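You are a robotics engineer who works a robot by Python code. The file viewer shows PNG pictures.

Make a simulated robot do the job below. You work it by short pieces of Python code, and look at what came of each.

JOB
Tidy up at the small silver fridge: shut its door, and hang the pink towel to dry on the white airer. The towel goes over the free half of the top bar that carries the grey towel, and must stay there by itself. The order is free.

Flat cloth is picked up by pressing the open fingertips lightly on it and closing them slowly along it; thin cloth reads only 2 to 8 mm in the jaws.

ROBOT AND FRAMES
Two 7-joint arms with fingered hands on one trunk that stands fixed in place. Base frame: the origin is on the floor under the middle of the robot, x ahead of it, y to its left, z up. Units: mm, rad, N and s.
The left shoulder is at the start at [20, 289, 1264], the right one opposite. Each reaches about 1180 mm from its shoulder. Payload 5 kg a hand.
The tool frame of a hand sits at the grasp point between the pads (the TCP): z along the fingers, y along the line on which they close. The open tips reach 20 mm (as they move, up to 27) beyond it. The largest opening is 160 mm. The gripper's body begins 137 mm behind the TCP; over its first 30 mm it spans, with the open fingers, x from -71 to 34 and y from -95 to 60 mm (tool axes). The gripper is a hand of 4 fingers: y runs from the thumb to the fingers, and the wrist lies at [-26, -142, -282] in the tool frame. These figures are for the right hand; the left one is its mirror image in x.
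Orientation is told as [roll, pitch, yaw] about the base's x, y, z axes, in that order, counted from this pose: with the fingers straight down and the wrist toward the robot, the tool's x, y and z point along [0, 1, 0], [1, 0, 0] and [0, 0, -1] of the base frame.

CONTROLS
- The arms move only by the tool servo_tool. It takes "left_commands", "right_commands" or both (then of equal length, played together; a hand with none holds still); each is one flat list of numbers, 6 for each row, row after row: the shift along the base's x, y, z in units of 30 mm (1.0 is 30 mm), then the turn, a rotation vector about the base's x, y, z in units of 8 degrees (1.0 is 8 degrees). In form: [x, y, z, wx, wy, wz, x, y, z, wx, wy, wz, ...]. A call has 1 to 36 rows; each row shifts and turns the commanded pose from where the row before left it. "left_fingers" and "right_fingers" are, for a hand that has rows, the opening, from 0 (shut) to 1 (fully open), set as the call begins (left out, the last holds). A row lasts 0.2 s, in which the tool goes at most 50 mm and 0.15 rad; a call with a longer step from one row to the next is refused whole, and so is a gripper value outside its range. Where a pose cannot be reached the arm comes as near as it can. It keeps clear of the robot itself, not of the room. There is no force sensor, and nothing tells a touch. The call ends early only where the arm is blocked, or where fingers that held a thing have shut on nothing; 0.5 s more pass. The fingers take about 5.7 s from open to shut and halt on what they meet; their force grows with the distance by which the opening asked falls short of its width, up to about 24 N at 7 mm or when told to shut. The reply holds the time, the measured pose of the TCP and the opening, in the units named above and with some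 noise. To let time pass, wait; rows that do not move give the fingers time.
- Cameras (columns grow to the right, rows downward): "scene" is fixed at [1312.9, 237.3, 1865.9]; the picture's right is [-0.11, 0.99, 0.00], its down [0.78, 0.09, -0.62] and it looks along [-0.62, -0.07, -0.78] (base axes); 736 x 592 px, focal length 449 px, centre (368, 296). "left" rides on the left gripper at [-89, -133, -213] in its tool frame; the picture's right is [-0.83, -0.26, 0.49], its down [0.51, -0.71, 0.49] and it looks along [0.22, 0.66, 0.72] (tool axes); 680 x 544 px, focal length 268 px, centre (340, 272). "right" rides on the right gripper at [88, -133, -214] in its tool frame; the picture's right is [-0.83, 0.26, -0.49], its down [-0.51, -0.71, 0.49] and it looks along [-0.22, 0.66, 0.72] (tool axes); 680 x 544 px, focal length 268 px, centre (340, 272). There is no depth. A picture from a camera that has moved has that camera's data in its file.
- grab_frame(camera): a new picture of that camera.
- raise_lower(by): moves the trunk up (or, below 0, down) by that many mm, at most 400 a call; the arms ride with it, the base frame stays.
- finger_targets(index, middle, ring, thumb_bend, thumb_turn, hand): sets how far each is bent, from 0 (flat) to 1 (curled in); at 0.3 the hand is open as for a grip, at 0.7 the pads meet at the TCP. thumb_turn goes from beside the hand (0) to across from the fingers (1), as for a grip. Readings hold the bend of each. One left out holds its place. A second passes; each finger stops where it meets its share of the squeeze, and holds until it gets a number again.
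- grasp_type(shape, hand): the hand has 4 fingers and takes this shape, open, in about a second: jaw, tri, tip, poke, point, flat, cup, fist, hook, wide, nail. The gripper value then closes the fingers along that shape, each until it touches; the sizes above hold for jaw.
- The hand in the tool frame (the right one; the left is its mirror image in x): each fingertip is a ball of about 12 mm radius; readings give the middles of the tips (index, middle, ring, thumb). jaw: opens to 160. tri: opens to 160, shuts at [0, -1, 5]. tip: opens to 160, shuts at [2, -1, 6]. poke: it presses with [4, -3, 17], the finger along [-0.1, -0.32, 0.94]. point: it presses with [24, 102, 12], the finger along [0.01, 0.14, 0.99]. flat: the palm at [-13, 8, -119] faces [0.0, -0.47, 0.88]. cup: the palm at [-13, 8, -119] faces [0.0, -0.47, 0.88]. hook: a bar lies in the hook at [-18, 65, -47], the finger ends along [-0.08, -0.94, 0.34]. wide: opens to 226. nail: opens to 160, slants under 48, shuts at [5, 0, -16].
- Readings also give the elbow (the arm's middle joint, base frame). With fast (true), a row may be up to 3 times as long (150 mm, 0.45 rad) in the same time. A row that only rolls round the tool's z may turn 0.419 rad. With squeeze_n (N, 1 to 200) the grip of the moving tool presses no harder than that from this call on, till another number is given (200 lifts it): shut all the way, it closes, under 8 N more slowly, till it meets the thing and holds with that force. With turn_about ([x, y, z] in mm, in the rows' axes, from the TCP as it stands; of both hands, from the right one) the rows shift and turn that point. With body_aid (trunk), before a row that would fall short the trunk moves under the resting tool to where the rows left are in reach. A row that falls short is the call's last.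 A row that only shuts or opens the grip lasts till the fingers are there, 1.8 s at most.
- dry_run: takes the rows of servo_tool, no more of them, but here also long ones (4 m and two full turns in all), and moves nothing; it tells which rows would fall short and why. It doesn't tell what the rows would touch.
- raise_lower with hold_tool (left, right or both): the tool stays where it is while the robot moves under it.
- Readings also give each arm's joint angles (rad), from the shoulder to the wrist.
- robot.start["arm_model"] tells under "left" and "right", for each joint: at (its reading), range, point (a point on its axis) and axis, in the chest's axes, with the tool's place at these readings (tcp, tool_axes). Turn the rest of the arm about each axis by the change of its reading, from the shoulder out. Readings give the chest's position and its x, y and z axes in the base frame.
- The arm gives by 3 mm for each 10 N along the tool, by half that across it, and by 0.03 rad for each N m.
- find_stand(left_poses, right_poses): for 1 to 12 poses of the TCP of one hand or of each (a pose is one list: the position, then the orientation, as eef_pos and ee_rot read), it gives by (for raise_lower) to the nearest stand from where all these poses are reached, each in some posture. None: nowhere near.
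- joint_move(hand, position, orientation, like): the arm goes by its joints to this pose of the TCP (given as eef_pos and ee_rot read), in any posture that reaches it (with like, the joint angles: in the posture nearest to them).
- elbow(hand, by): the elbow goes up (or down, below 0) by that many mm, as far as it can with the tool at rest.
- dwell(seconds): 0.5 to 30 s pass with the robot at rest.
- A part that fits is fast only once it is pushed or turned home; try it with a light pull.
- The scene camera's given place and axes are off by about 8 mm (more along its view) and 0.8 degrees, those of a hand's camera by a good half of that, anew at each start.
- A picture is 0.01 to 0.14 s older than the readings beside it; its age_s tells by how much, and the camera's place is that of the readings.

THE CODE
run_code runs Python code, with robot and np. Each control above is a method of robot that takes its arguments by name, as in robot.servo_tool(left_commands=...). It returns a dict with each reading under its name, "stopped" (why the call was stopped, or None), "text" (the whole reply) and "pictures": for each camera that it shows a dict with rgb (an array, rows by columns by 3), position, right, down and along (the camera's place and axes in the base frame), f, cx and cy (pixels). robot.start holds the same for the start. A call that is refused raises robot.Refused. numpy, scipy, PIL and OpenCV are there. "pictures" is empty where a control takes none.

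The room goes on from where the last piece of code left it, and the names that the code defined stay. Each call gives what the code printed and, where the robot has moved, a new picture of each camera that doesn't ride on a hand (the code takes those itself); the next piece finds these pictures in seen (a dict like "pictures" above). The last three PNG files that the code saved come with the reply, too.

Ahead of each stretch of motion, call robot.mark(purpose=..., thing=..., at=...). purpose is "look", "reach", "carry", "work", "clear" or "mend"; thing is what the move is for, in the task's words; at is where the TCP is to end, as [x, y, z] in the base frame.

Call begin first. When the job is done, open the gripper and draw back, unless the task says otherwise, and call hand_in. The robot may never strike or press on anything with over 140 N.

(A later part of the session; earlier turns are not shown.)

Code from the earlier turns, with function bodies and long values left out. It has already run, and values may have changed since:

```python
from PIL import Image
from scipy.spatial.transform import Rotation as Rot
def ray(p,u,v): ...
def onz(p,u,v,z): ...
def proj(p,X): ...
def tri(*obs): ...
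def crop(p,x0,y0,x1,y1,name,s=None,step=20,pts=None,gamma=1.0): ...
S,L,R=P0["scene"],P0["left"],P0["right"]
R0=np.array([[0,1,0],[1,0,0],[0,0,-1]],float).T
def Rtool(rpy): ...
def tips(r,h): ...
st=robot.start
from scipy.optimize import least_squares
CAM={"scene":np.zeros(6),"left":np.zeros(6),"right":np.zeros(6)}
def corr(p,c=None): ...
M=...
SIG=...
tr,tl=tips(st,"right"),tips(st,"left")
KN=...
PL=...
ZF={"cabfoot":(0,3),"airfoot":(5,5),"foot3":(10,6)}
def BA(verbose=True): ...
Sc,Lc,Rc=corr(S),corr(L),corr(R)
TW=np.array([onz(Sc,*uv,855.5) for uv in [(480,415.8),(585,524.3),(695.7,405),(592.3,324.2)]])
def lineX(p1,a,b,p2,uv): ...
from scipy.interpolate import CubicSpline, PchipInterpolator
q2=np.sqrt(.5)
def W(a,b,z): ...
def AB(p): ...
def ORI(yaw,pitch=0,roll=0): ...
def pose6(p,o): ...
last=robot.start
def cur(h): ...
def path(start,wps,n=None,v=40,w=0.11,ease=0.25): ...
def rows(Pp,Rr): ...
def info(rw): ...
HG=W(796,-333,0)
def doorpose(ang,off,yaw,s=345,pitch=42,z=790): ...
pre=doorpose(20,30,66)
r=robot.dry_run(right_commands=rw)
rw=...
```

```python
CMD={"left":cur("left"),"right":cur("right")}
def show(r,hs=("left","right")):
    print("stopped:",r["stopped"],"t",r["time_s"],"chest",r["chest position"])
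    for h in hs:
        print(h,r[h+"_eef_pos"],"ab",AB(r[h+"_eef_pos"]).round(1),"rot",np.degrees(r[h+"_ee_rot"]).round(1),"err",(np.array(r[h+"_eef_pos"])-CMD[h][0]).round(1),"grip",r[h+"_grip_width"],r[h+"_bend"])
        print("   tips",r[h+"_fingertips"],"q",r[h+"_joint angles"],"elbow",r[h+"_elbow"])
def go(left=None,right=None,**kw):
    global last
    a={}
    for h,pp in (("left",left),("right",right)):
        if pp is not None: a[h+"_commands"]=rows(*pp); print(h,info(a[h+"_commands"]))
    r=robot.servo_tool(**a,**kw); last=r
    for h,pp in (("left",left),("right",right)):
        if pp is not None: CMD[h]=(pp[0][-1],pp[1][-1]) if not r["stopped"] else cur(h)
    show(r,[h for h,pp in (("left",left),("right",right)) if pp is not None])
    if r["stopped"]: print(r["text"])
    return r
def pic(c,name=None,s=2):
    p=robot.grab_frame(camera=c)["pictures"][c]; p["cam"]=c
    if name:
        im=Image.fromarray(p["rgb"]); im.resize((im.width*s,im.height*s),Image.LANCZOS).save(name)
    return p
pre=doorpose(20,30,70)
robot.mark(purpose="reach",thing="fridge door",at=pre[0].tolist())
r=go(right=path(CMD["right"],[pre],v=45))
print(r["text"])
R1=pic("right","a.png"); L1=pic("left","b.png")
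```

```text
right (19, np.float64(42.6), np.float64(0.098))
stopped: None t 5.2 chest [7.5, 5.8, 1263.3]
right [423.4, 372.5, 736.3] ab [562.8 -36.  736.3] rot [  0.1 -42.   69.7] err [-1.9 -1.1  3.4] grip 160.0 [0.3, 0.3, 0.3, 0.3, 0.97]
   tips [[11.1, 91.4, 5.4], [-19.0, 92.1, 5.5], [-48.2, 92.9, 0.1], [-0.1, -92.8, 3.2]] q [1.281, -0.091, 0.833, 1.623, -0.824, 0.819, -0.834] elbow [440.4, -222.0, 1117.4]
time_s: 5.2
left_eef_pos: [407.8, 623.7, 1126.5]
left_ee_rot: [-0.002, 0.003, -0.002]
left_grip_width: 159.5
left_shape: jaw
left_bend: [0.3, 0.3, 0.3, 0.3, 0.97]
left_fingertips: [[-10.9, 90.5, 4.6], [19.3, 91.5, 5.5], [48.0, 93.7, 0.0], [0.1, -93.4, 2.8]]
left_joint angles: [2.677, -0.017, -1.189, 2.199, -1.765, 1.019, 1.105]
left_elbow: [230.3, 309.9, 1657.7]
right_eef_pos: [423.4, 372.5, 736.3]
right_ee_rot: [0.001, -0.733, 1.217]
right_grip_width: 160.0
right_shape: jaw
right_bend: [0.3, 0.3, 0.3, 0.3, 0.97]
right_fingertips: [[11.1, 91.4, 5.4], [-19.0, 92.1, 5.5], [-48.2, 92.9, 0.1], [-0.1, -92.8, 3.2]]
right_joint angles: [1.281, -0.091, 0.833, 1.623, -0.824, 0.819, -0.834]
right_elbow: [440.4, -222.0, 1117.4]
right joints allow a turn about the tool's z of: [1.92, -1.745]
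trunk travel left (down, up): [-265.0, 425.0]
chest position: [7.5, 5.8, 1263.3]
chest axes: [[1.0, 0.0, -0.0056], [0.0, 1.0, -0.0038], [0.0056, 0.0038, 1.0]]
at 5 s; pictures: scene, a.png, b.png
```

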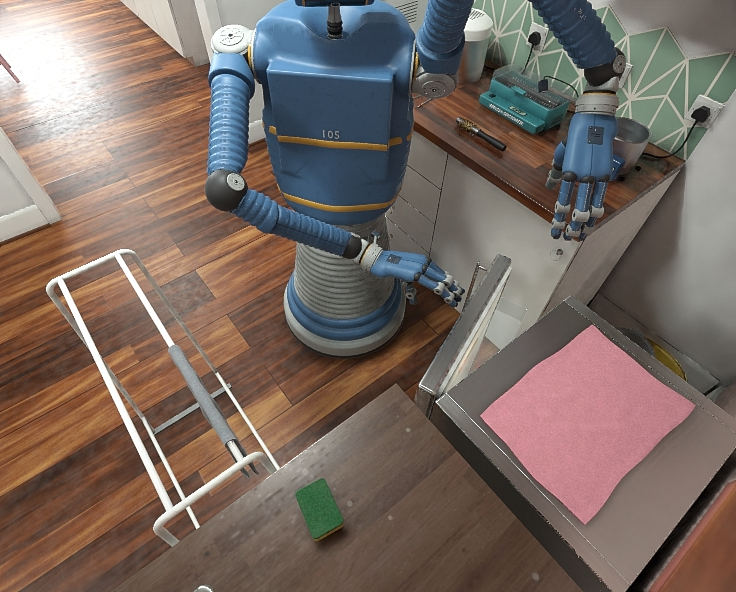

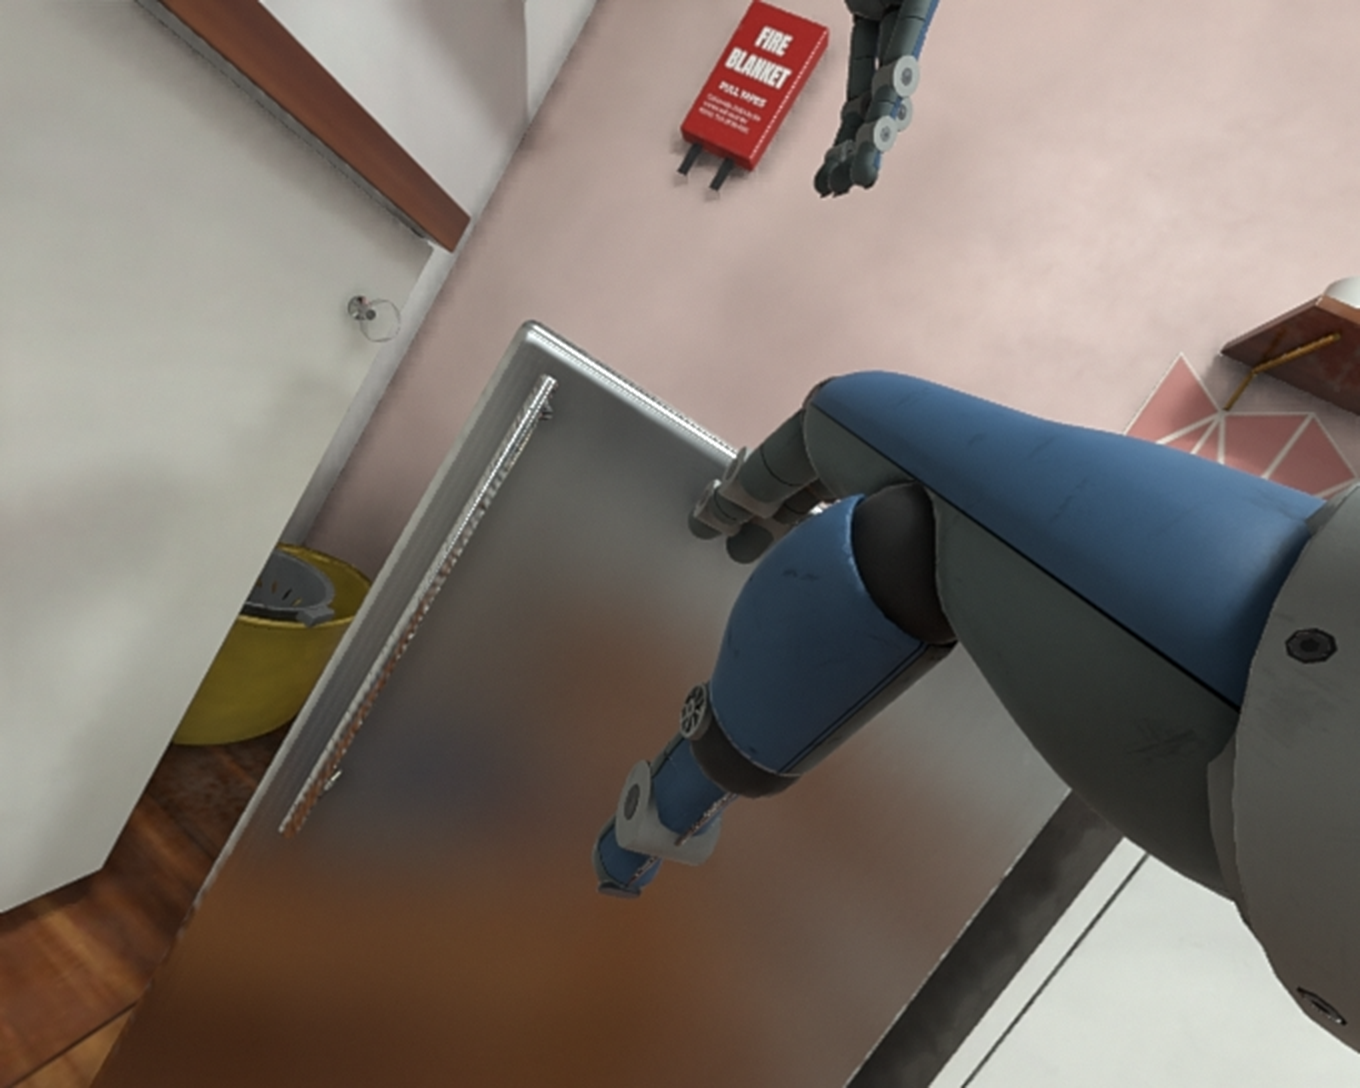

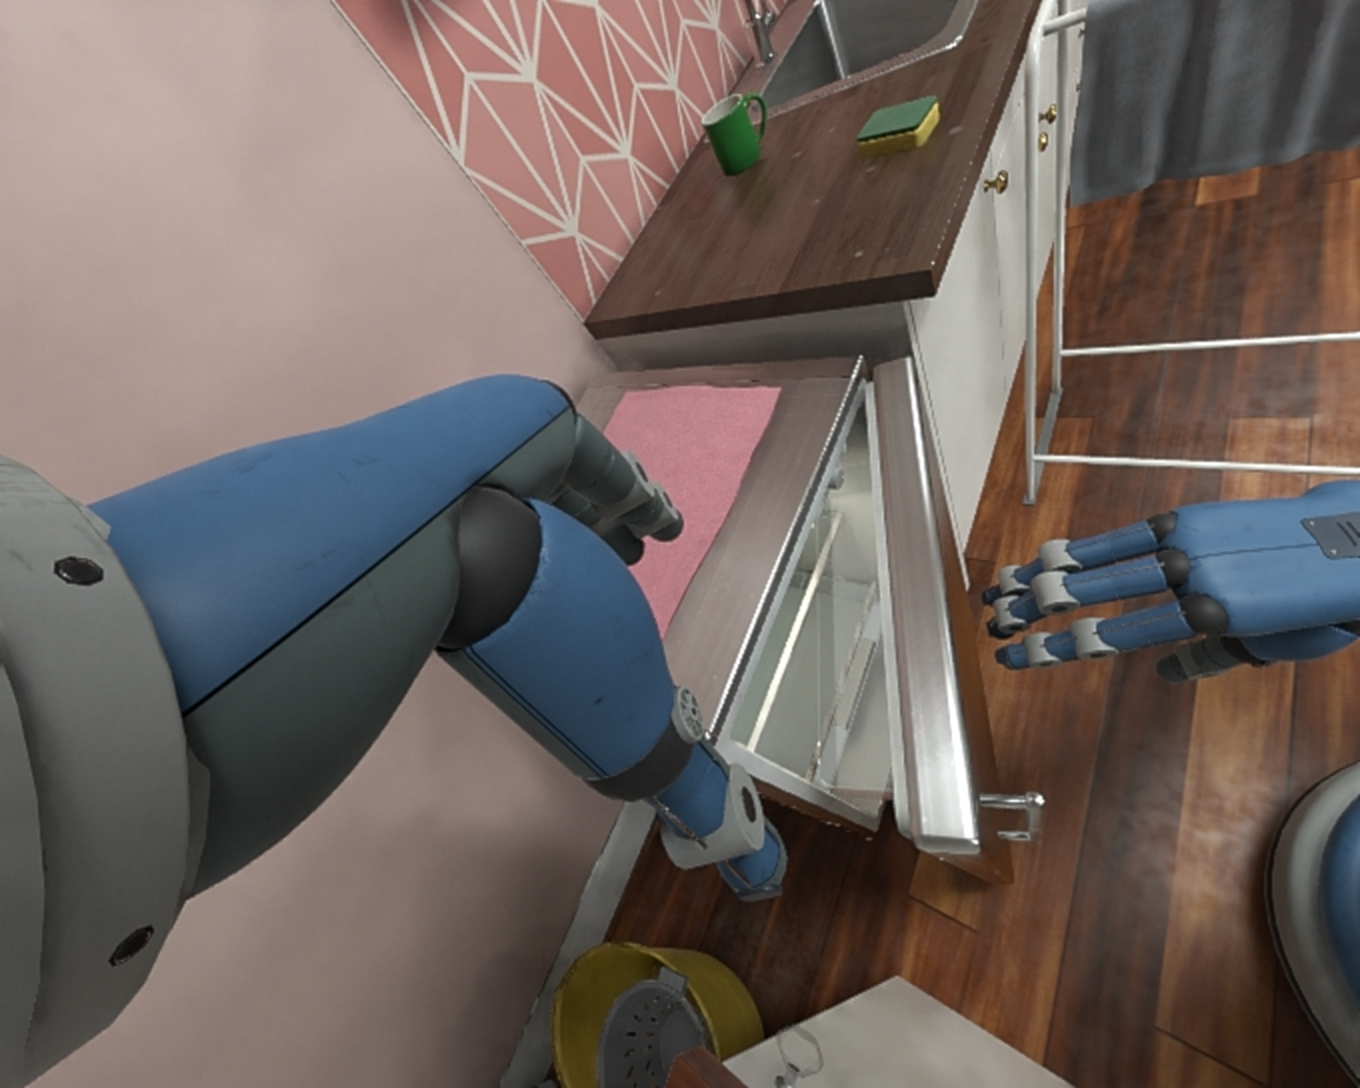

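```python
rd1=last
end=doorpose(0,1,52)
robot.mark(purpose="work",thing="fridge door",at=end[0].tolist())
r=go(right=path(CMD["right"],[doorpose(20,0,68),doorpose(13,0,62.5),doorpose(6.5,0,57),end],n=20))
R2=pic("right","a.png"); L2=pic("left"); S2=pic("scene")
crop(L2,280,130,560,460,"b.png",s=4,pts=tips(r,"right"))
crop(S2,400,240,620,440,"c.png",s=6,pts=tips(r,"right"))
print(AB(tips(r,"right")))
```

```text
right (20, np.float64(10.4), np.float64(0.025))
stopped: None t 9.7 chest [5.9, 4.8, 1262.1]
right [482.7, 512.6, 734.6] ab [703.8  21.1 734.6] rot [ -0.1 -43.1  51.6] err [-2.7 -4.   1.7] grip 160.0 [0.3, 0.3, 0.31, 0.3, 0.97]
   tips [[11.1, 91.4, 5.4], [-18.8, 90.7, 5.4], [-47.9, 89.6, 0.5], [-0.1, -92.8, 3.2]] q [0.998, -0.344, 1.082, 1.192, -0.579, 0.86, -1.164] elbow [358.0, -110.9, 1028.4]
[[772.501  40.22  793.084]
 [775.391  10.455 792.627]
 [774.575 -18.926 795.476]
 [638.637  13.54  668.871]]
at 10 s; pictures: scene, a.png, b.png, c.png
```

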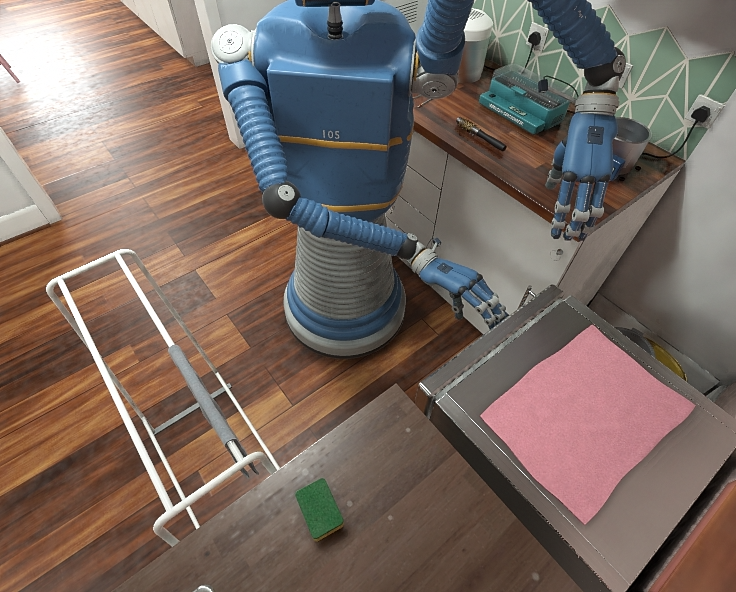

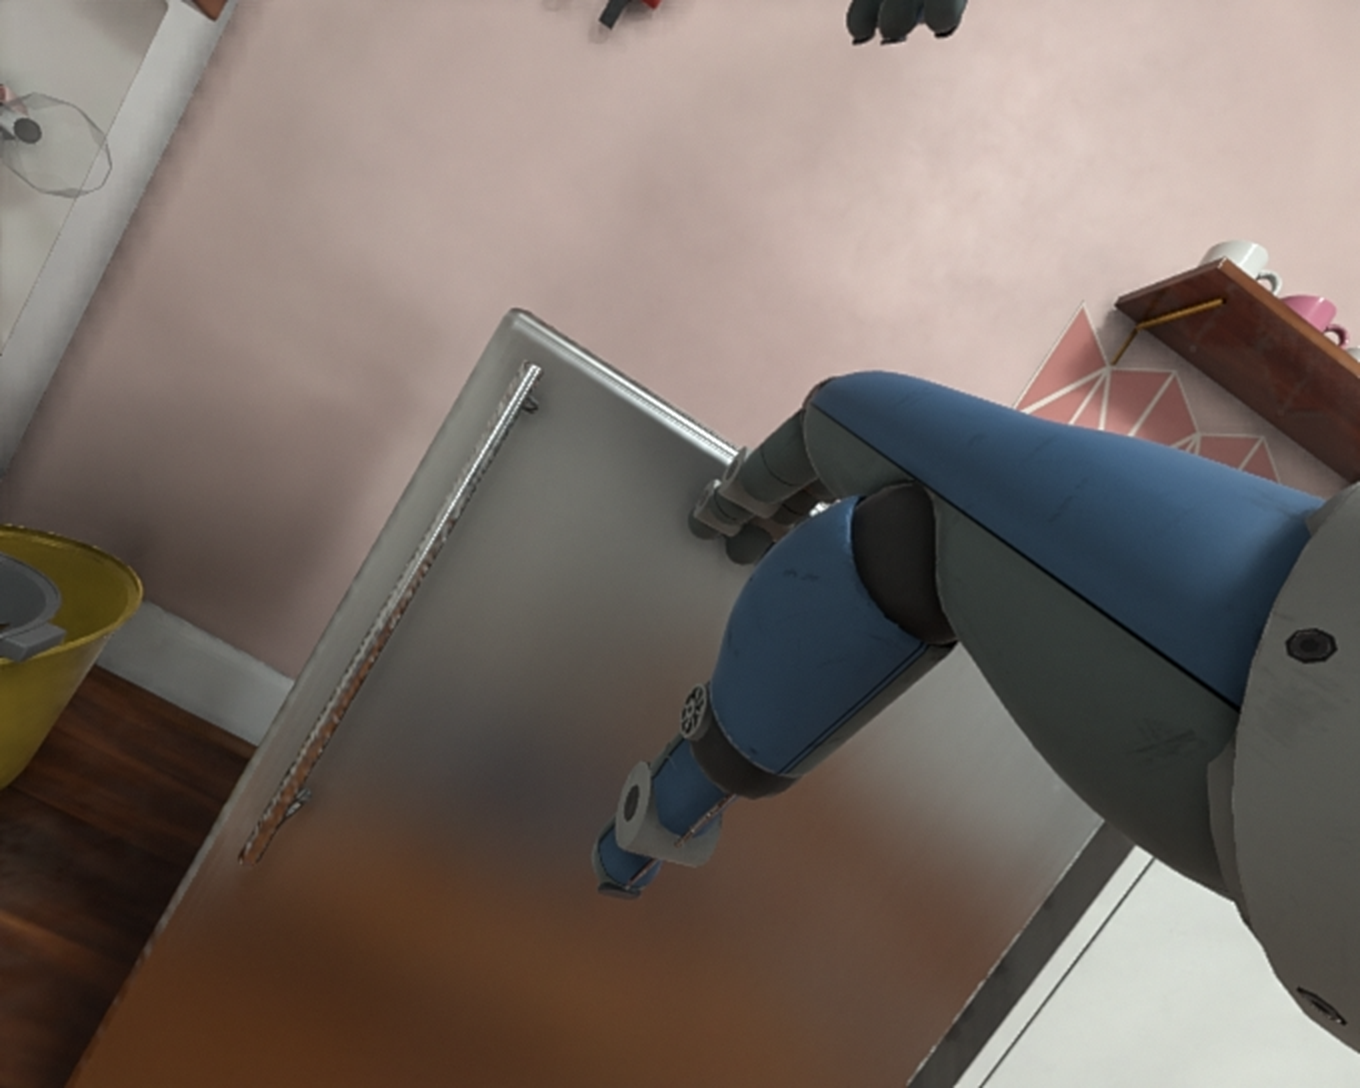

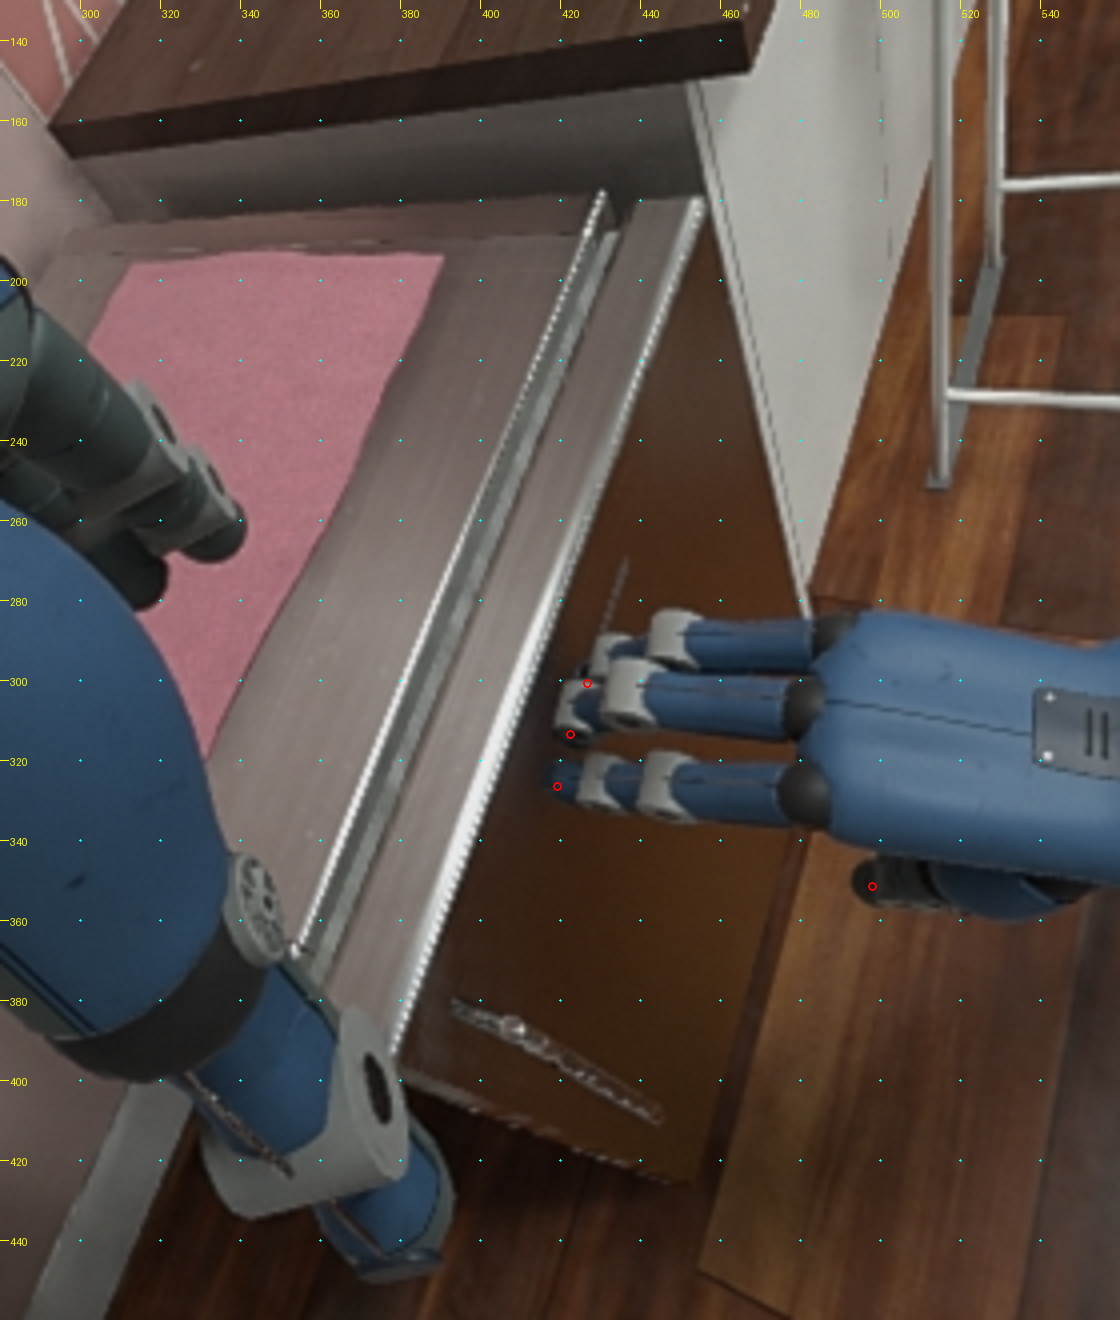

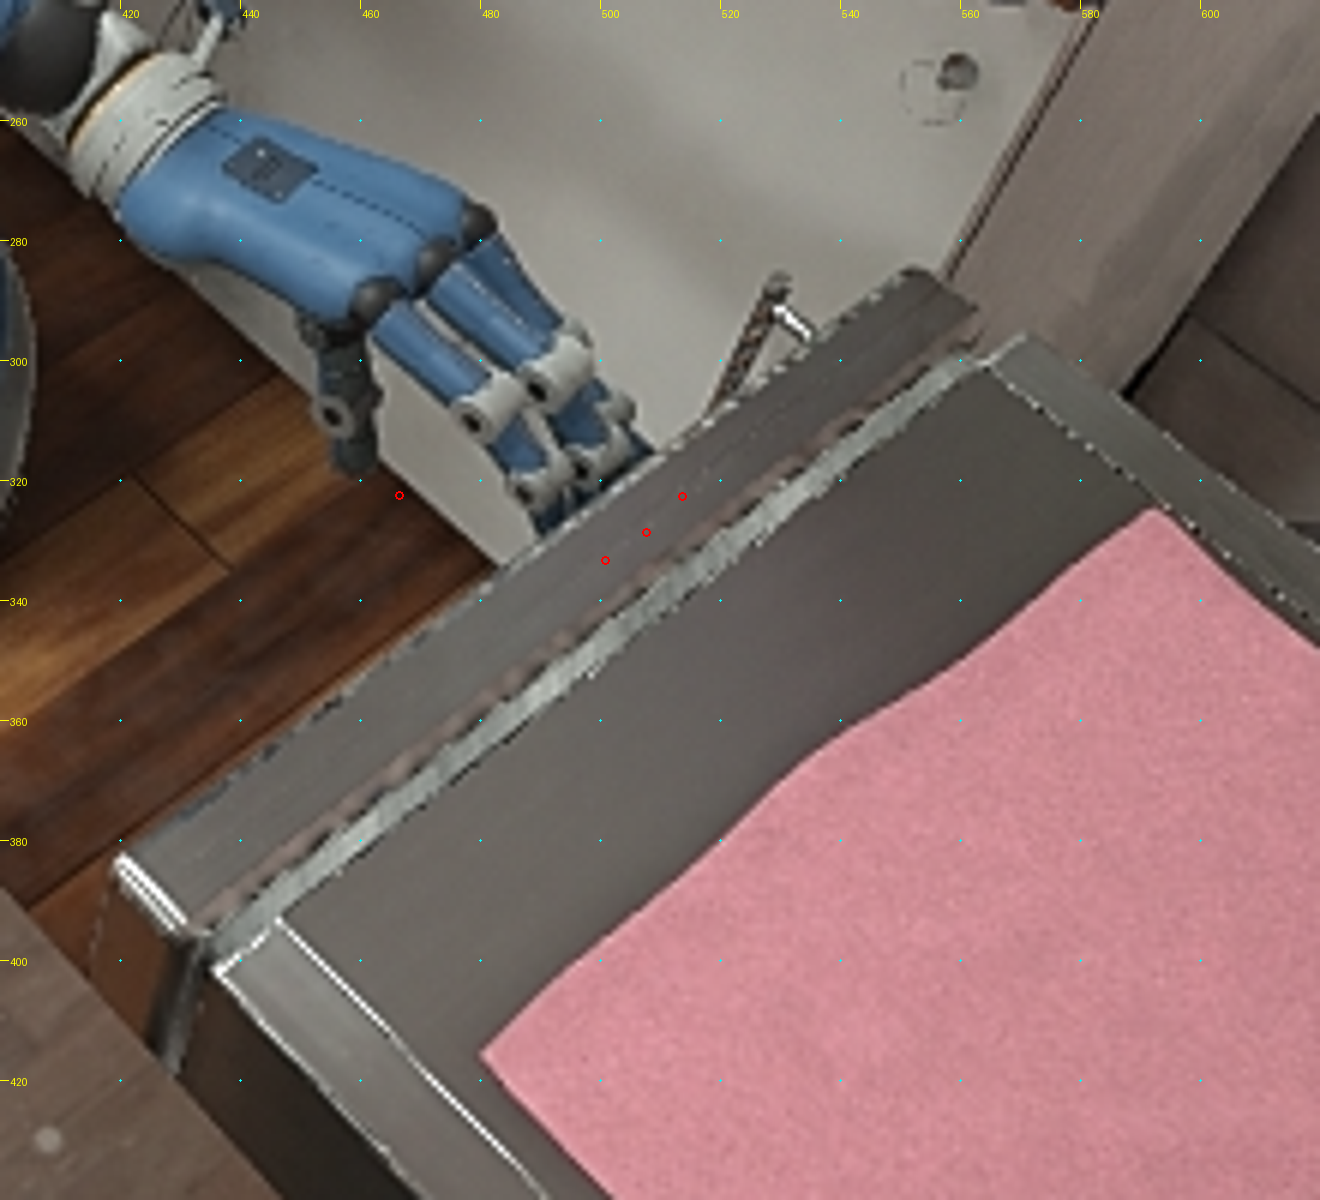

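```python
S2c,L2c,R2c,R1c=corr(S2),corr(L2),corr(R2),corr(R1)
for n,uv in dict(HO=(419.3,383),FO=(552,283.8),HI=(431.5,395.5),FI=(563,291)).items(): print(n,AB(onz(S2c,*uv,846)))
for n,uv in dict(HO=(455,180),FO=(378.5,394),FR=(430.7,178),FL=(354.5,364)).items(): print(n,AB(onz(L2c,*uv,847)))
print("shelf",[ (AB(x[0]),x[1]) for x in [tri((R1c,660.5,148),(R2c,612,129.5)),tri((R1c,610.5,175.5),(R2c,558,151))]])
def ona(p,u,v,a):
    o,d=ray(p,u,v);o=AB(o);d=AB(d);return o+d*(a-o[0])/d[0]
def onb(p,u,v,b):
    o,d=ray(p,u,v);o=AB(o);d=AB(d);return o+d*(b-o[1])/d[1]
print("shelf wall",ona(R2c,558,151,1391),"blanket",ona(R1c,377,85,1391),ona(R1c,414,13,1391))
AM=robot.start["arm_model"]
def FK(h,q):
    m=AM[h];Rm=np.eye(3);t=np.zeros(3);pts=[]
    for i in range(7):
        p=np.array(m["point"][i]);ax=np.array(m["axis"][i]);ax=ax/np.linalg.norm(ax)
        pts.append(Rm@p+t)
        Ri=Rot.from_rotvec(ax*(q[i]-m["at"][i])).as_matrix()
        t=t+Rm@(p-Ri@p);Rm=Rm@Ri
    C=np.array(last["chest axes"]).T;c=np.array(last["chest position"])
    return C@(Rm@np.array(m["tcp"])+t)+c, C@Rm@np.array(m["tool_axes"]).T, np.array(pts)@C.T+c
print(FK("right",last["right_joint angles"])[0],last["right_eef_pos"])
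def IK(h,p,o,q0,dz=0):
    rg=np.array(AM[h]["range"]);Rt=o.as_matrix()@R0;q0=np.clip(q0,rg[:,0]+.03,rg[:,1]-.03)
    def f(q):
        a,b,_=FK(h,q);return np.r_[a+[0,0,dz]-p,300*Rot.from_matrix(b@Rt.T).as_rotvec(),2*(q-q0)]
    s=least_squares(f,q0,bounds=(rg[:,0]+.02,rg[:,1]-.02));return s.x,np.linalg.norm(s.fun[:6])
for yaw in (-45,-35,-25,-15):
    for roll in (0,5,10,15):
        q,e=IK("left",W(1095,88,872),ORI(yaw,0,roll),np.array(last["left_joint angles"]))
        print(yaw,roll,q.round(2),round(e,1),AB(FK("left",q)[2][[3,5]]).round().tolist())
```

```text
HO [ 792.945 -329.077  846.   ]
FO [795.124 203.158 846.   ]
HI [ 836.787 -328.083  846.   ]
FI [832.291 206.692 846.   ]
HO [ 792.792 -322.645  847.   ]
FO [789.265 201.17  847.   ]
FR [ 857.294 -335.001  847.   ]
FL [859.249 169.858 847.   ]
shelf [(array([1206.906, -439.974, 1475.627]), [0.8, 0.8]), (array([1377.953, -439.371, 1465.28 ]), [1.4, 1.4])]
shelf wall [1391.    -446.357 1476.143] blanket [1391.     458.186 1417.122] [1391.     479.804 1722.832]
[477.974 510.637 739.004] [482.7, 512.6, 734.6]
-45 0 [ 1.47  0.76 -0.84  0.16 -1.56  1.42  1.36] 33.2 [[663.0, 211.0, 1209.0], [1073.0, 228.0, 1159.0]]
-45 5 [ 1.47  0.76 -0.85  0.17 -1.55  1.39  1.31] 16.3 [[663.0, 211.0, 1208.0], [1073.0, 229.0, 1157.0]]
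-45 10 [ 1.52  0.72 -0.83  0.29 -1.57  1.35  1.2 ] 0.6 [[664.0, 192.0, 1224.0], [1071.0, 230.0, 1154.0]]
-45 15 [ 1.69  0.63 -0.78  0.64 -1.64  1.25  0.94] 0.1 [[663.0, 146.0, 1282.0], [1047.0, 230.0, 1151.0]]
-35 0 [ 1.47  0.76 -0.85  0.17 -1.55  1.36  1.5 ] 16.1 [[662.0, 212.0, 1208.0], [1073.0, 231.0, 1156.0]]
-35 5 [ 1.53  0.72 -0.83  0.29 -1.58  1.32  1.39] 0.6 [[665.0, 190.0, 1225.0], [1071.0, 228.0, 1155.0]]
-35 10 [ 1.7   0.61 -0.8   0.65 -1.64  1.2   1.14] 0.1 [[663.0, 141.0, 1283.0], [1047.0, 224.0, 1154.0]]
-35 15 [ 1.79  0.56 -0.78  0.84 -1.62  1.1   0.96] 0.1 [[657.0, 120.0, 1317.0], [1023.0, 220.0, 1151.0]]
-25 0 [ 1.53  0.72 -0.84  0.31 -1.58  1.28  1.57] 0.5 [[665.0, 188.0, 1227.0], [1070.0, 231.0, 1154.0]]
-25 5 [ 1.69  0.61 -0.81  0.65 -1.63  1.17  1.34] 0.1 [[662.0, 139.0, 1282.0], [1048.0, 222.0, 1155.0]]
-25 10 [ 1.78  0.55 -0.8   0.83 -1.62  1.06  1.17] 0.1 [[656.0, 115.0, 1316.0], [1025.0, 214.0, 1154.0]]
-25 15 [ 1.84  0.51 -0.79  0.98 -1.56  0.97  1.01] 0.1 [[649.0, 98.0, 1340.0], [1002.0, 206.0, 1151.0]]
-15 0 [ 1.69  0.61 -0.82  0.66 -1.63  1.13  1.52] 0.1 [[662.0, 138.0, 1283.0], [1046.0, 225.0, 1154.0]]
-15 5 [ 1.77  0.54 -0.81  0.83 -1.62  1.03  1.37] 0.1 [[656.0, 112.0, 1314.0], [1025.0, 212.0, 1155.0]]
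-15 10 [ 1.83  0.49 -0.8   0.97 -1.57  0.93  1.23] 0.1 [[648.0, 93.0, 1338.0], [1004.0, 200.0, 1154.0]]
-15 15 [ 1.87  0.45 -0.8   1.08 -1.5   0.85  1.08] 0.0 [[640.0, 76.0, 1356.0], [983.0, 188.0, 1151.0]]
at 10 s; pictures: none, as the robot has not moved
```

```python
wpR=[(np.array([455,420,755.]),ORI(56,40)),(np.array([530,60,980.]),ORI(50,35)),(np.array([560,-330,1115.]),ORI(38,30)),(np.array([410,-730,1105.]),ORI(20,30))]
pR=path(CMD["right"],wpR,n=36,ease=0.14); print(info(rows(*pR)))
print(robot.dry_run(right_commands=rows(*pR))["text"])
q=np.array(last["right_joint angles"])
for i in range(0,37,4):
    q,e=IK("right",pR[0][i],pR[1][i],q); print(i,pR[0][i].round(),q.round(2),round(e,1),FK("right",q)[2][[3,5]].round().tolist())
G=(W(1100,93,880),ORI(-27,0,4))
wpL=[(G[0]+[0,0,40],G[1]),G,(W(1030,20,1080),ORI(-27,12,4)),(W(880,-120,1290),ORI(-27,28,0)),(W(450,-520,1370),ORI(-27,40,0)),(W(205,-850,1370),ORI(-30,45,0)),(W(205,-840,1100),ORI(-30,45,0)),(W(205,-720,1040),ORI(-30,45,0)),(W(205,-680,900),ORI(-30,45,0))]
q=np.array(last["left_joint angles"]);rw=[];s=CMD["left"]
for w_ in wpL:
    pp=path(s,[w_],n=4,ease=0); rw+=rows(*pp); s=w_
    for i in range(1,5): q,e=IK("left",pp[0][i],pp[1][i],q)
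    print(AB(w_[0]),q.round(2),round(e,1),FK("left",q)[2][[3,5]].round().tolist())
print(robot.dry_run(left_commands=rw)["text"])
import cv2
def pinkmask(p):
    a=p["rgb"].astype(float); r_,g_,b_=a[...,0],a[...,1],a[...,2]
    m=((r_>g_*1.28)&(b_>g_*0.99)&(r_>60)).astype(np.uint8)
    m=cv2.morphologyEx(m,cv2.MORPH_OPEN,np.ones((2,2),np.uint8),anchor=(0,0)) if False else m
    n,lab,stt,_=cv2.connectedComponentsWithStats(m); k=1+np.argmax(stt[1:,4]); return (lab==k).astype(np.uint8)
m=pinkmask(S2); c=max(cv2.findContours(m,cv2.RETR_EXTERNAL,cv2.CHAIN_APPROX_NONE)[0],key=len)[:,0]
E=np.array([AB(onz(S2c,u+.5,v+.5,855.5)) for u,v in c]); print(E[::18,:2].round().tolist())
```

```text
(36, np.float64(46.7), np.float64(0.035))
right hand would fall short: row 24, 25, 26, 27, 28, 29, 30, 31, 32, 33, 34 (row 24: joint 7 at its end (1 is at the shoulder); short by 44.0 mm and 0.017 rad; another posture of the arm reaches the last pose; with body_aid the robot looks for a place from which the rows are in reach)
right fingertips at the last pose, as now bent (base frame): [[481.0, -692.0, 1148.0], [493.0, -721.0, 1148.0], [499.0, -749.0, 1151.0], [334.0, -757.0, 1057.0]]
0 [485. 517. 733.] [ 1.   -0.36  1.08  1.15 -0.55  0.81 -1.16] 0.0 [[353.0, -102.0, 1031.0], [325.0, 268.0, 847.0]]
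4 [460. 450. 746.] [ 1.09 -0.2   1.07  1.44 -0.52  0.87 -1.21] 0.0 [[393.0, -170.0, 1048.0], [316.0, 195.0, 868.0]]
8 [470. 301. 816.] [ 1.29  0.11  1.06  1.9  -0.43  0.95 -1.27] 0.0 [[443.0, -307.0, 1123.0], [328.0, 51.0, 950.0]]
12 [511. 157. 923.] [ 1.55  0.44  1.05  2.22 -0.29  0.89 -1.28] 0.0 [[435.0, -451.0, 1239.0], [359.0, -82.0, 1066.0]]
16 [ 537.    2. 1007.] [ 1.83  0.83  0.96  2.4  -0.17  0.66 -1.33] 0.0 [[334.0, -599.0, 1329.0], [374.0, -223.0, 1160.0]]
20 [ 553. -166. 1081.] [ 2.49  1.15  0.48  2.42  0.05  0.28 -1.44] 0.0 [[162.0, -689.0, 1403.0], [377.0, -371.0, 1247.0]]
24 [ 560. -336. 1115.] [ 0.59  1.72  2.55  2.33  1.5   0.32 -2.98] 13.1 [[15.0, -733.0, 1319.0], [359.0, -504.0, 1287.0]]
28 [ 526. -502. 1114.] [ 0.17  2.31  2.4   2.13  0.96 -0.54 -2.31] 0.1 [[-7.0, -633.0, 1549.0], [314.0, -660.0, 1289.0]]
32 [ 449. -664. 1109.] [ 0.25  2.37  2.05  1.94  0.89 -0.82 -2.27] 0.0 [[-41.0, -621.0, 1558.0], [217.0, -793.0, 1283.0]]
36 [ 410. -730. 1105.] [ 0.27  2.36  1.92  1.84  0.87 -0.93 -2.26] 0.0 [[-51.0, -626.0, 1550.0], [171.0, -845.0, 1278.0]]
[1100.   93.  920.] [ 1.74  0.66 -0.78  0.54 -1.76  1.23  1.42] 0.1 [[355.0, 584.0, 1295.0], [588.0, 914.0, 1203.0]]
[1100.   93.  880.] [ 1.65  0.68 -0.74  0.49 -1.73  1.21  1.41] 0.0 [[352.0, 590.0, 1265.0], [588.0, 914.0, 1163.0]]
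[1030.   20. 1080.] [ 2.21  0.44 -0.86  1.15 -1.7   1.22  1.18] 0.0 [[346.0, 505.0, 1479.0], [541.0, 838.0, 1327.0]]
[ 880. -120. 1290.] [ 2.62  0.14 -0.82  1.61 -1.59  1.24  1.18] 0.0 [[254.0, 377.0, 1633.0], [489.0, 678.0, 1472.0]]
[ 450. -520. 1370.] [ 2.95  0.05  0.5   2.02  0.11  0.38 -0.24] 0.2 [[133.0, 298.0, 1696.0], [439.0, 106.0, 1494.0]]
[ 205. -850. 1370.] [ 2.27 -0.38  1.15  1.06  0.92  0.68 -1.47] 0.1 [[335.0, 95.0, 1512.0], [499.0, -283.0, 1469.0]]
[ 205. -840. 1100.] [ 1.86 -0.38  1.07  1.23  0.32  0.91 -1.12] 0.0 [[409.0, 96.0, 1361.0], [492.0, -276.0, 1199.0]]
[ 205. -720. 1040.] [ 1.86 -0.24  1.03  1.66  0.19  1.2  -0.97] 0.0 [[432.0, 154.0, 1367.0], [407.0, -191.0, 1139.0]]
[ 205. -680.  900.] [ 1.65 -0.28  0.86  1.64 -0.    1.32 -0.85] 0.0 [[440.0, 141.0, 1273.0], [379.0, -163.0, 999.0]]
left hand would fall short: row 19, 20, 21, 22, 23, 24, 25, 33, 34, 35, 36 (row 19: joint 1, 2 at its end (1 is at the shoulder); short by 59.0 mm and 0.017 rad; the last pose is in reach with the trunk moved by -150.0 mm; with body_aid the robot looks for a place from which the rows are in reach)
left fingertips at the last pose, as now bent (base frame): [[676.0, -380.0, 963.0], [692.0, -354.0, 963.0], [703.0, -328.0, 968.0], [567.0, -305.0, 834.0]]
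[[957.0, 158.0], [955.0, 87.0], [952.0, 17.0], [944.0, -47.0], [945.0, -112.0], [946.0, -178.0], [947.0, -241.0], [964.0, -280.0], [1013.0, -279.0], [1061.0, -282.0], [1106.0, -288.0], [1152.0, -287.0], [1194.0, -283.0], [1237.0, -281.0], [1248.0, -236.0], [1244.0, -183.0], [1242.0, -125.0], [1247.0, -65.0], [1249.0, 4.0], [1254.0, 69.0], [1258.0, 142.0], [1224.0, 158.0], [1179.0, 153.0], [1132.0, 153.0], [1078.0, 156.0], [1026.0, 158.0], [967.0, 166.0]]
at 10 s; pictures: scene
```

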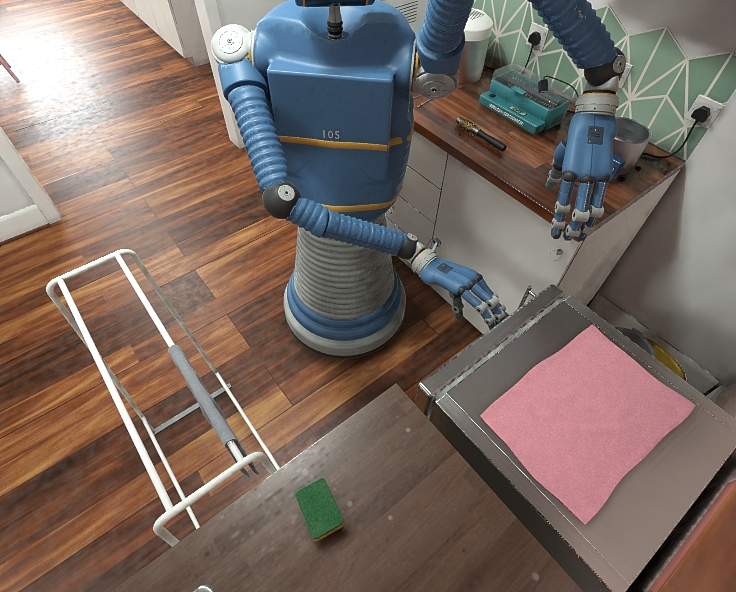

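```python
def dr(h,pp):
    r=robot.dry_run(**{h+"_commands":rows(*pp)}); return r["text"].split("\n")[0]
print(robot.dry_run(right_commands=[0]*6).keys())
cands={
"A":[(np.array([455,420,755.]),ORI(54,40)),(np.array([600,80,960.]),ORI(35,35)),(np.array([640,-300,1110.]),ORI(8,30)),(np.array([430,-720,1110.]),ORI(-15,30))],
"B":[(np.array([455,420,755.]),ORI(54,40)),(np.array([600,80,960.]),ORI(35,35)),(np.array([640,-300,1110.]),ORI(15,30)),(np.array([450,-740,1100.]),ORI(0,30))],
"C":[(np.array([455,420,755.]),ORI(54,40)),(np.array([580,80,960.]),ORI(35,28)),(np.array([600,-300,1090.]),ORI(15,15)),(np.array([420,-700,1090.]),ORI(0,12))],
"D":[(np.array([450,420,735.]),ORI(56,42)),(np.array([440,100,720.]),ORI(55,42)),(np.array([380,-200,720.]),ORI(35,42)),(np.array([260,-440,740.]),ORI(0,42))],
}
for k,wp in cands.items():
    pR=path(CMD["right"],wp,n=36,ease=0.14); print(k,info(rows(*pR)),dr("right",pR))
    q=np.array(last["right_joint angles"])
    for i in range(0,37,2):
        q,e=IK("right",pR[0][i],pR[1][i],q)
        if i%6==0: print("  ",i,pR[0][i].round(),q.round(2),round(e,1),FK("right",q)[2][[3,5]].round().tolist())
```

```text
dict_keys(['stopped', 'text', 'every row is in reach', 'right fingertips at the last pose, as now bent (base frame)', 'pictures'])
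A (36, np.float64(49.2), np.float64(0.058)) every row is in reach
   0 [485. 517. 733.] [ 1.   -0.36  1.08  1.15 -0.55  0.81 -1.16] 0.0 [[353.0, -102.0, 1031.0], [325.0, 268.0, 847.0]]
   6 [461. 374. 773.] [ 1.16 -0.05  1.07  1.69 -0.47  0.97 -1.26] 0.0 [[420.0, -235.0, 1072.0], [310.0, 126.0, 901.0]]
   12 [572. 159. 914.] [ 1.48  0.38  1.13  2.13 -0.19  1.06 -1.33] 0.0 [[442.0, -423.0, 1211.0], [376.0, -44.0, 1058.0]]
   18 [ 625.  -81. 1043.] [ 1.81  0.86  1.13  2.39  0.17  1.03 -1.43] 0.0 [[327.0, -606.0, 1326.0], [387.0, -215.0, 1204.0]]
   24 [ 638. -335. 1110.] [ 2.07  1.37  1.09  2.41  0.53  0.94 -1.8 ] 0.0 [[131.0, -719.0, 1308.0], [378.0, -388.0, 1284.0]]
   30 [ 537. -580. 1110.] [ 2.05  1.97  1.27  2.39  0.82  0.87 -2.35] 0.0 [[-103.0, -713.0, 1189.0], [273.0, -568.0, 1285.0]]
   36 [ 430. -720. 1110.] [ 1.96  2.28  1.46  2.29  1.13  0.76 -2.75] 0.0 [[-226.0, -649.0, 1159.0], [168.0, -677.0, 1283.0]]
B (36, np.float64(49.0), np.float64(0.048)) right hand would fall short: row 32, 33, 34, 35 (row 32: joint 7 at its end (1 is at the shoulder); short by 19.0 mm and 0.0 rad; another posture of the arm reaches the last pose; with body_aid the robot looks for a place from which the rows are in reach)
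   0 [485. 517. 733.] [ 1.   -0.36  1.08  1.15 -0.55  0.81 -1.16] 0.0 [[353.0, -102.0, 1031.0], [325.0, 268.0, 847.0]]
   6 [461. 373. 774.] [ 1.16 -0.05  1.07  1.69 -0.47  0.97 -1.26] 0.0 [[420.0, -236.0, 1072.0], [310.0, 125.0, 902.0]]
   12 [574. 157. 916.] [ 1.48  0.38  1.13  2.13 -0.18  1.07 -1.33] 0.0 [[442.0, -424.0, 1211.0], [375.0, -44.0, 1060.0]]
   18 [ 625.  -85. 1046.] [ 1.83  0.89  1.11  2.38  0.17  0.96 -1.45] 0.0 [[317.0, -616.0, 1329.0], [392.0, -227.0, 1207.0]]
   24 [ 638. -342. 1110.] [ 2.13  1.44  1.04  2.35  0.64  0.74 -2.  ] 0.0 [[101.0, -727.0, 1295.0], [387.0, -428.0, 1283.0]]
   30 [ 546. -594. 1107.] [ 2.08  1.99  1.27  2.23  1.23  0.68 -2.85] 0.0 [[-110.0, -710.0, 1181.0], [285.0, -638.0, 1281.0]]
   36 [ 450. -740. 1100.] [ 0.5   2.35  1.94  2.05  1.19 -0.41 -2.45] 0.1 [[-113.0, -628.0, 1525.0], [186.0, -766.0, 1273.0]]
C (36, np.float64(46.8), np.float64(0.052)) right hand would fall short: row 33, 34, 35 (row 33: joint 7 at its end (1 is at the shoulder); short by 18.0 mm and 0.0 rad; another posture of the arm reaches the last pose; with body_aid the robot looks for a place from which the rows are in reach)
   0 [485. 517. 733.] [ 1.   -0.36  1.08  1.15 -0.55  0.81 -1.16] 0.0 [[353.0, -102.0, 1031.0], [325.0, 268.0, 847.0]]
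   6 [459. 378. 771.] [ 1.16 -0.06  1.07  1.68 -0.45  0.97 -1.27] 0.0 [[419.0, -231.0, 1072.0], [310.0, 130.0, 902.0]]
   12 [556. 167. 911.] [ 1.53  0.34  1.14  2.14 -0.04  1.07 -1.36] 0.0 [[449.0, -405.0, 1230.0], [370.0, -28.0, 1079.0]]
   18 [ 592.  -68. 1028.] [ 1.92  0.81  1.11  2.38  0.46  0.96 -1.54] 0.0 [[334.0, -590.0, 1363.0], [391.0, -200.0, 1235.0]]
   24 [ 599. -320. 1090.] [ 2.23  1.33  1.02  2.33  1.04  0.91 -2.17] 0.0 [[137.0, -714.0, 1335.0], [403.0, -397.0, 1326.0]]
   30 [ 513. -562. 1090.] [ 2.3   1.87  1.18  2.23  1.33  1.13 -2.8 ] 0.0 [[-50.0, -725.0, 1187.0], [317.0, -603.0, 1336.0]]
   36 [ 420. -700. 1090.] [ 1.42  2.13  1.83  2.16  1.57  0.8  -2.98] 23.1 [[-186.0, -686.0, 1304.0], [227.0, -699.0, 1336.0]]
D (36, np.float64(32.8), np.float64(0.08)) every row is in reach
   0 [485. 517. 733.] [ 1.   -0.36  1.08  1.15 -0.55  0.81 -1.16] 0.0 [[353.0, -102.0, 1031.0], [325.0, 268.0, 847.0]]
   6 [449. 411. 735.] [ 1.07 -0.12  1.04  1.53 -0.62  0.9  -1.17] 0.0 [[396.0, -206.0, 1037.0], [307.0, 152.0, 849.0]]
   12 [444. 218. 725.] [ 1.12  0.26  0.93  1.87 -0.84  0.96 -1.1 ] 0.0 [[405.0, -377.0, 1055.0], [299.0, -40.0, 839.0]]
   18 [432.  25. 720.] [ 1.17  0.64  0.78  2.05 -1.15  0.96 -0.94] 0.0 [[352.0, -537.0, 1098.0], [276.0, -226.0, 834.0]]
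   24 [ 390. -165.  720.] [ 1.12  1.    0.63  2.17 -1.38  1.13 -0.88] 0.0 [[238.0, -654.0, 1128.0], [175.0, -368.0, 834.0]]
   30 [ 319. -343.  728.] [ 0.98  1.28  0.54  2.2  -1.49  1.43 -0.8 ] 0.0 [[123.0, -711.0, 1158.0], [45.0, -453.0, 842.0]]
   36 [ 260. -440.  740.] [ 0.82  1.34  0.52  2.21 -1.44  1.73 -0.75] 0.0 [[86.0, -719.0, 1160.0], [-34.0, -466.0, 854.0]]
at 10 s; pictures: scene
```

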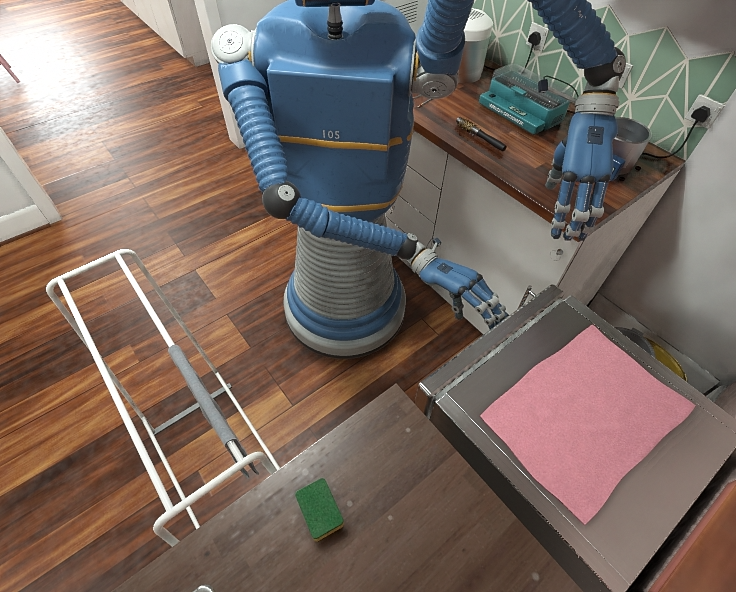

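```python
wp=[(np.array([448,425,735.]),ORI(54,42)),(np.array([435,100,738.]),ORI(48,42)),(np.array([385,-220,755.]),ORI(26,43)),(np.array([270,-490,790.]),ORI(-8,45))]
pR=path(CMD["right"],wp,n=30,ease=0.18); t=dr("right",pR); print(info(rows(*pR)),t)
if t.startswith("every"):
    robot.mark(purpose="clear",thing="fridge door",at=wp[-1][0].tolist())
    r=go(right=pR)
    R3=pic("right","a.png"); L3=pic("left"); S3=pic("scene")
    crop(L3,280,130,560,460,"b.png",s=4)
```

```text
(30, np.float64(43.0), np.float64(0.09)) every row is in reach
right (30, np.float64(43.0), np.float64(0.09))
stopped: None t 17.4 chest [3.4, -0.6, 1263.2]
right [269.0, -490.6, 792.1] ab [-156.7 -537.1  792.1] rot [  0.  -45.1  -8. ] err [-1.  -0.6  2.1] grip 160.2 [0.3, 0.3, 0.3, 0.3, 0.97]
   tips [[11.1, 91.4, 5.4], [-19.5, 92.0, 7.2], [-49.3, 93.1, -0.1], [-0.1, -92.8, 3.2]] q [0.92, 1.477, 0.461, 2.288, -1.445, 1.761, -0.726] elbow [47.4, -731.6, 1204.1]
at 17 s; pictures: scene, a.png, b.png
```

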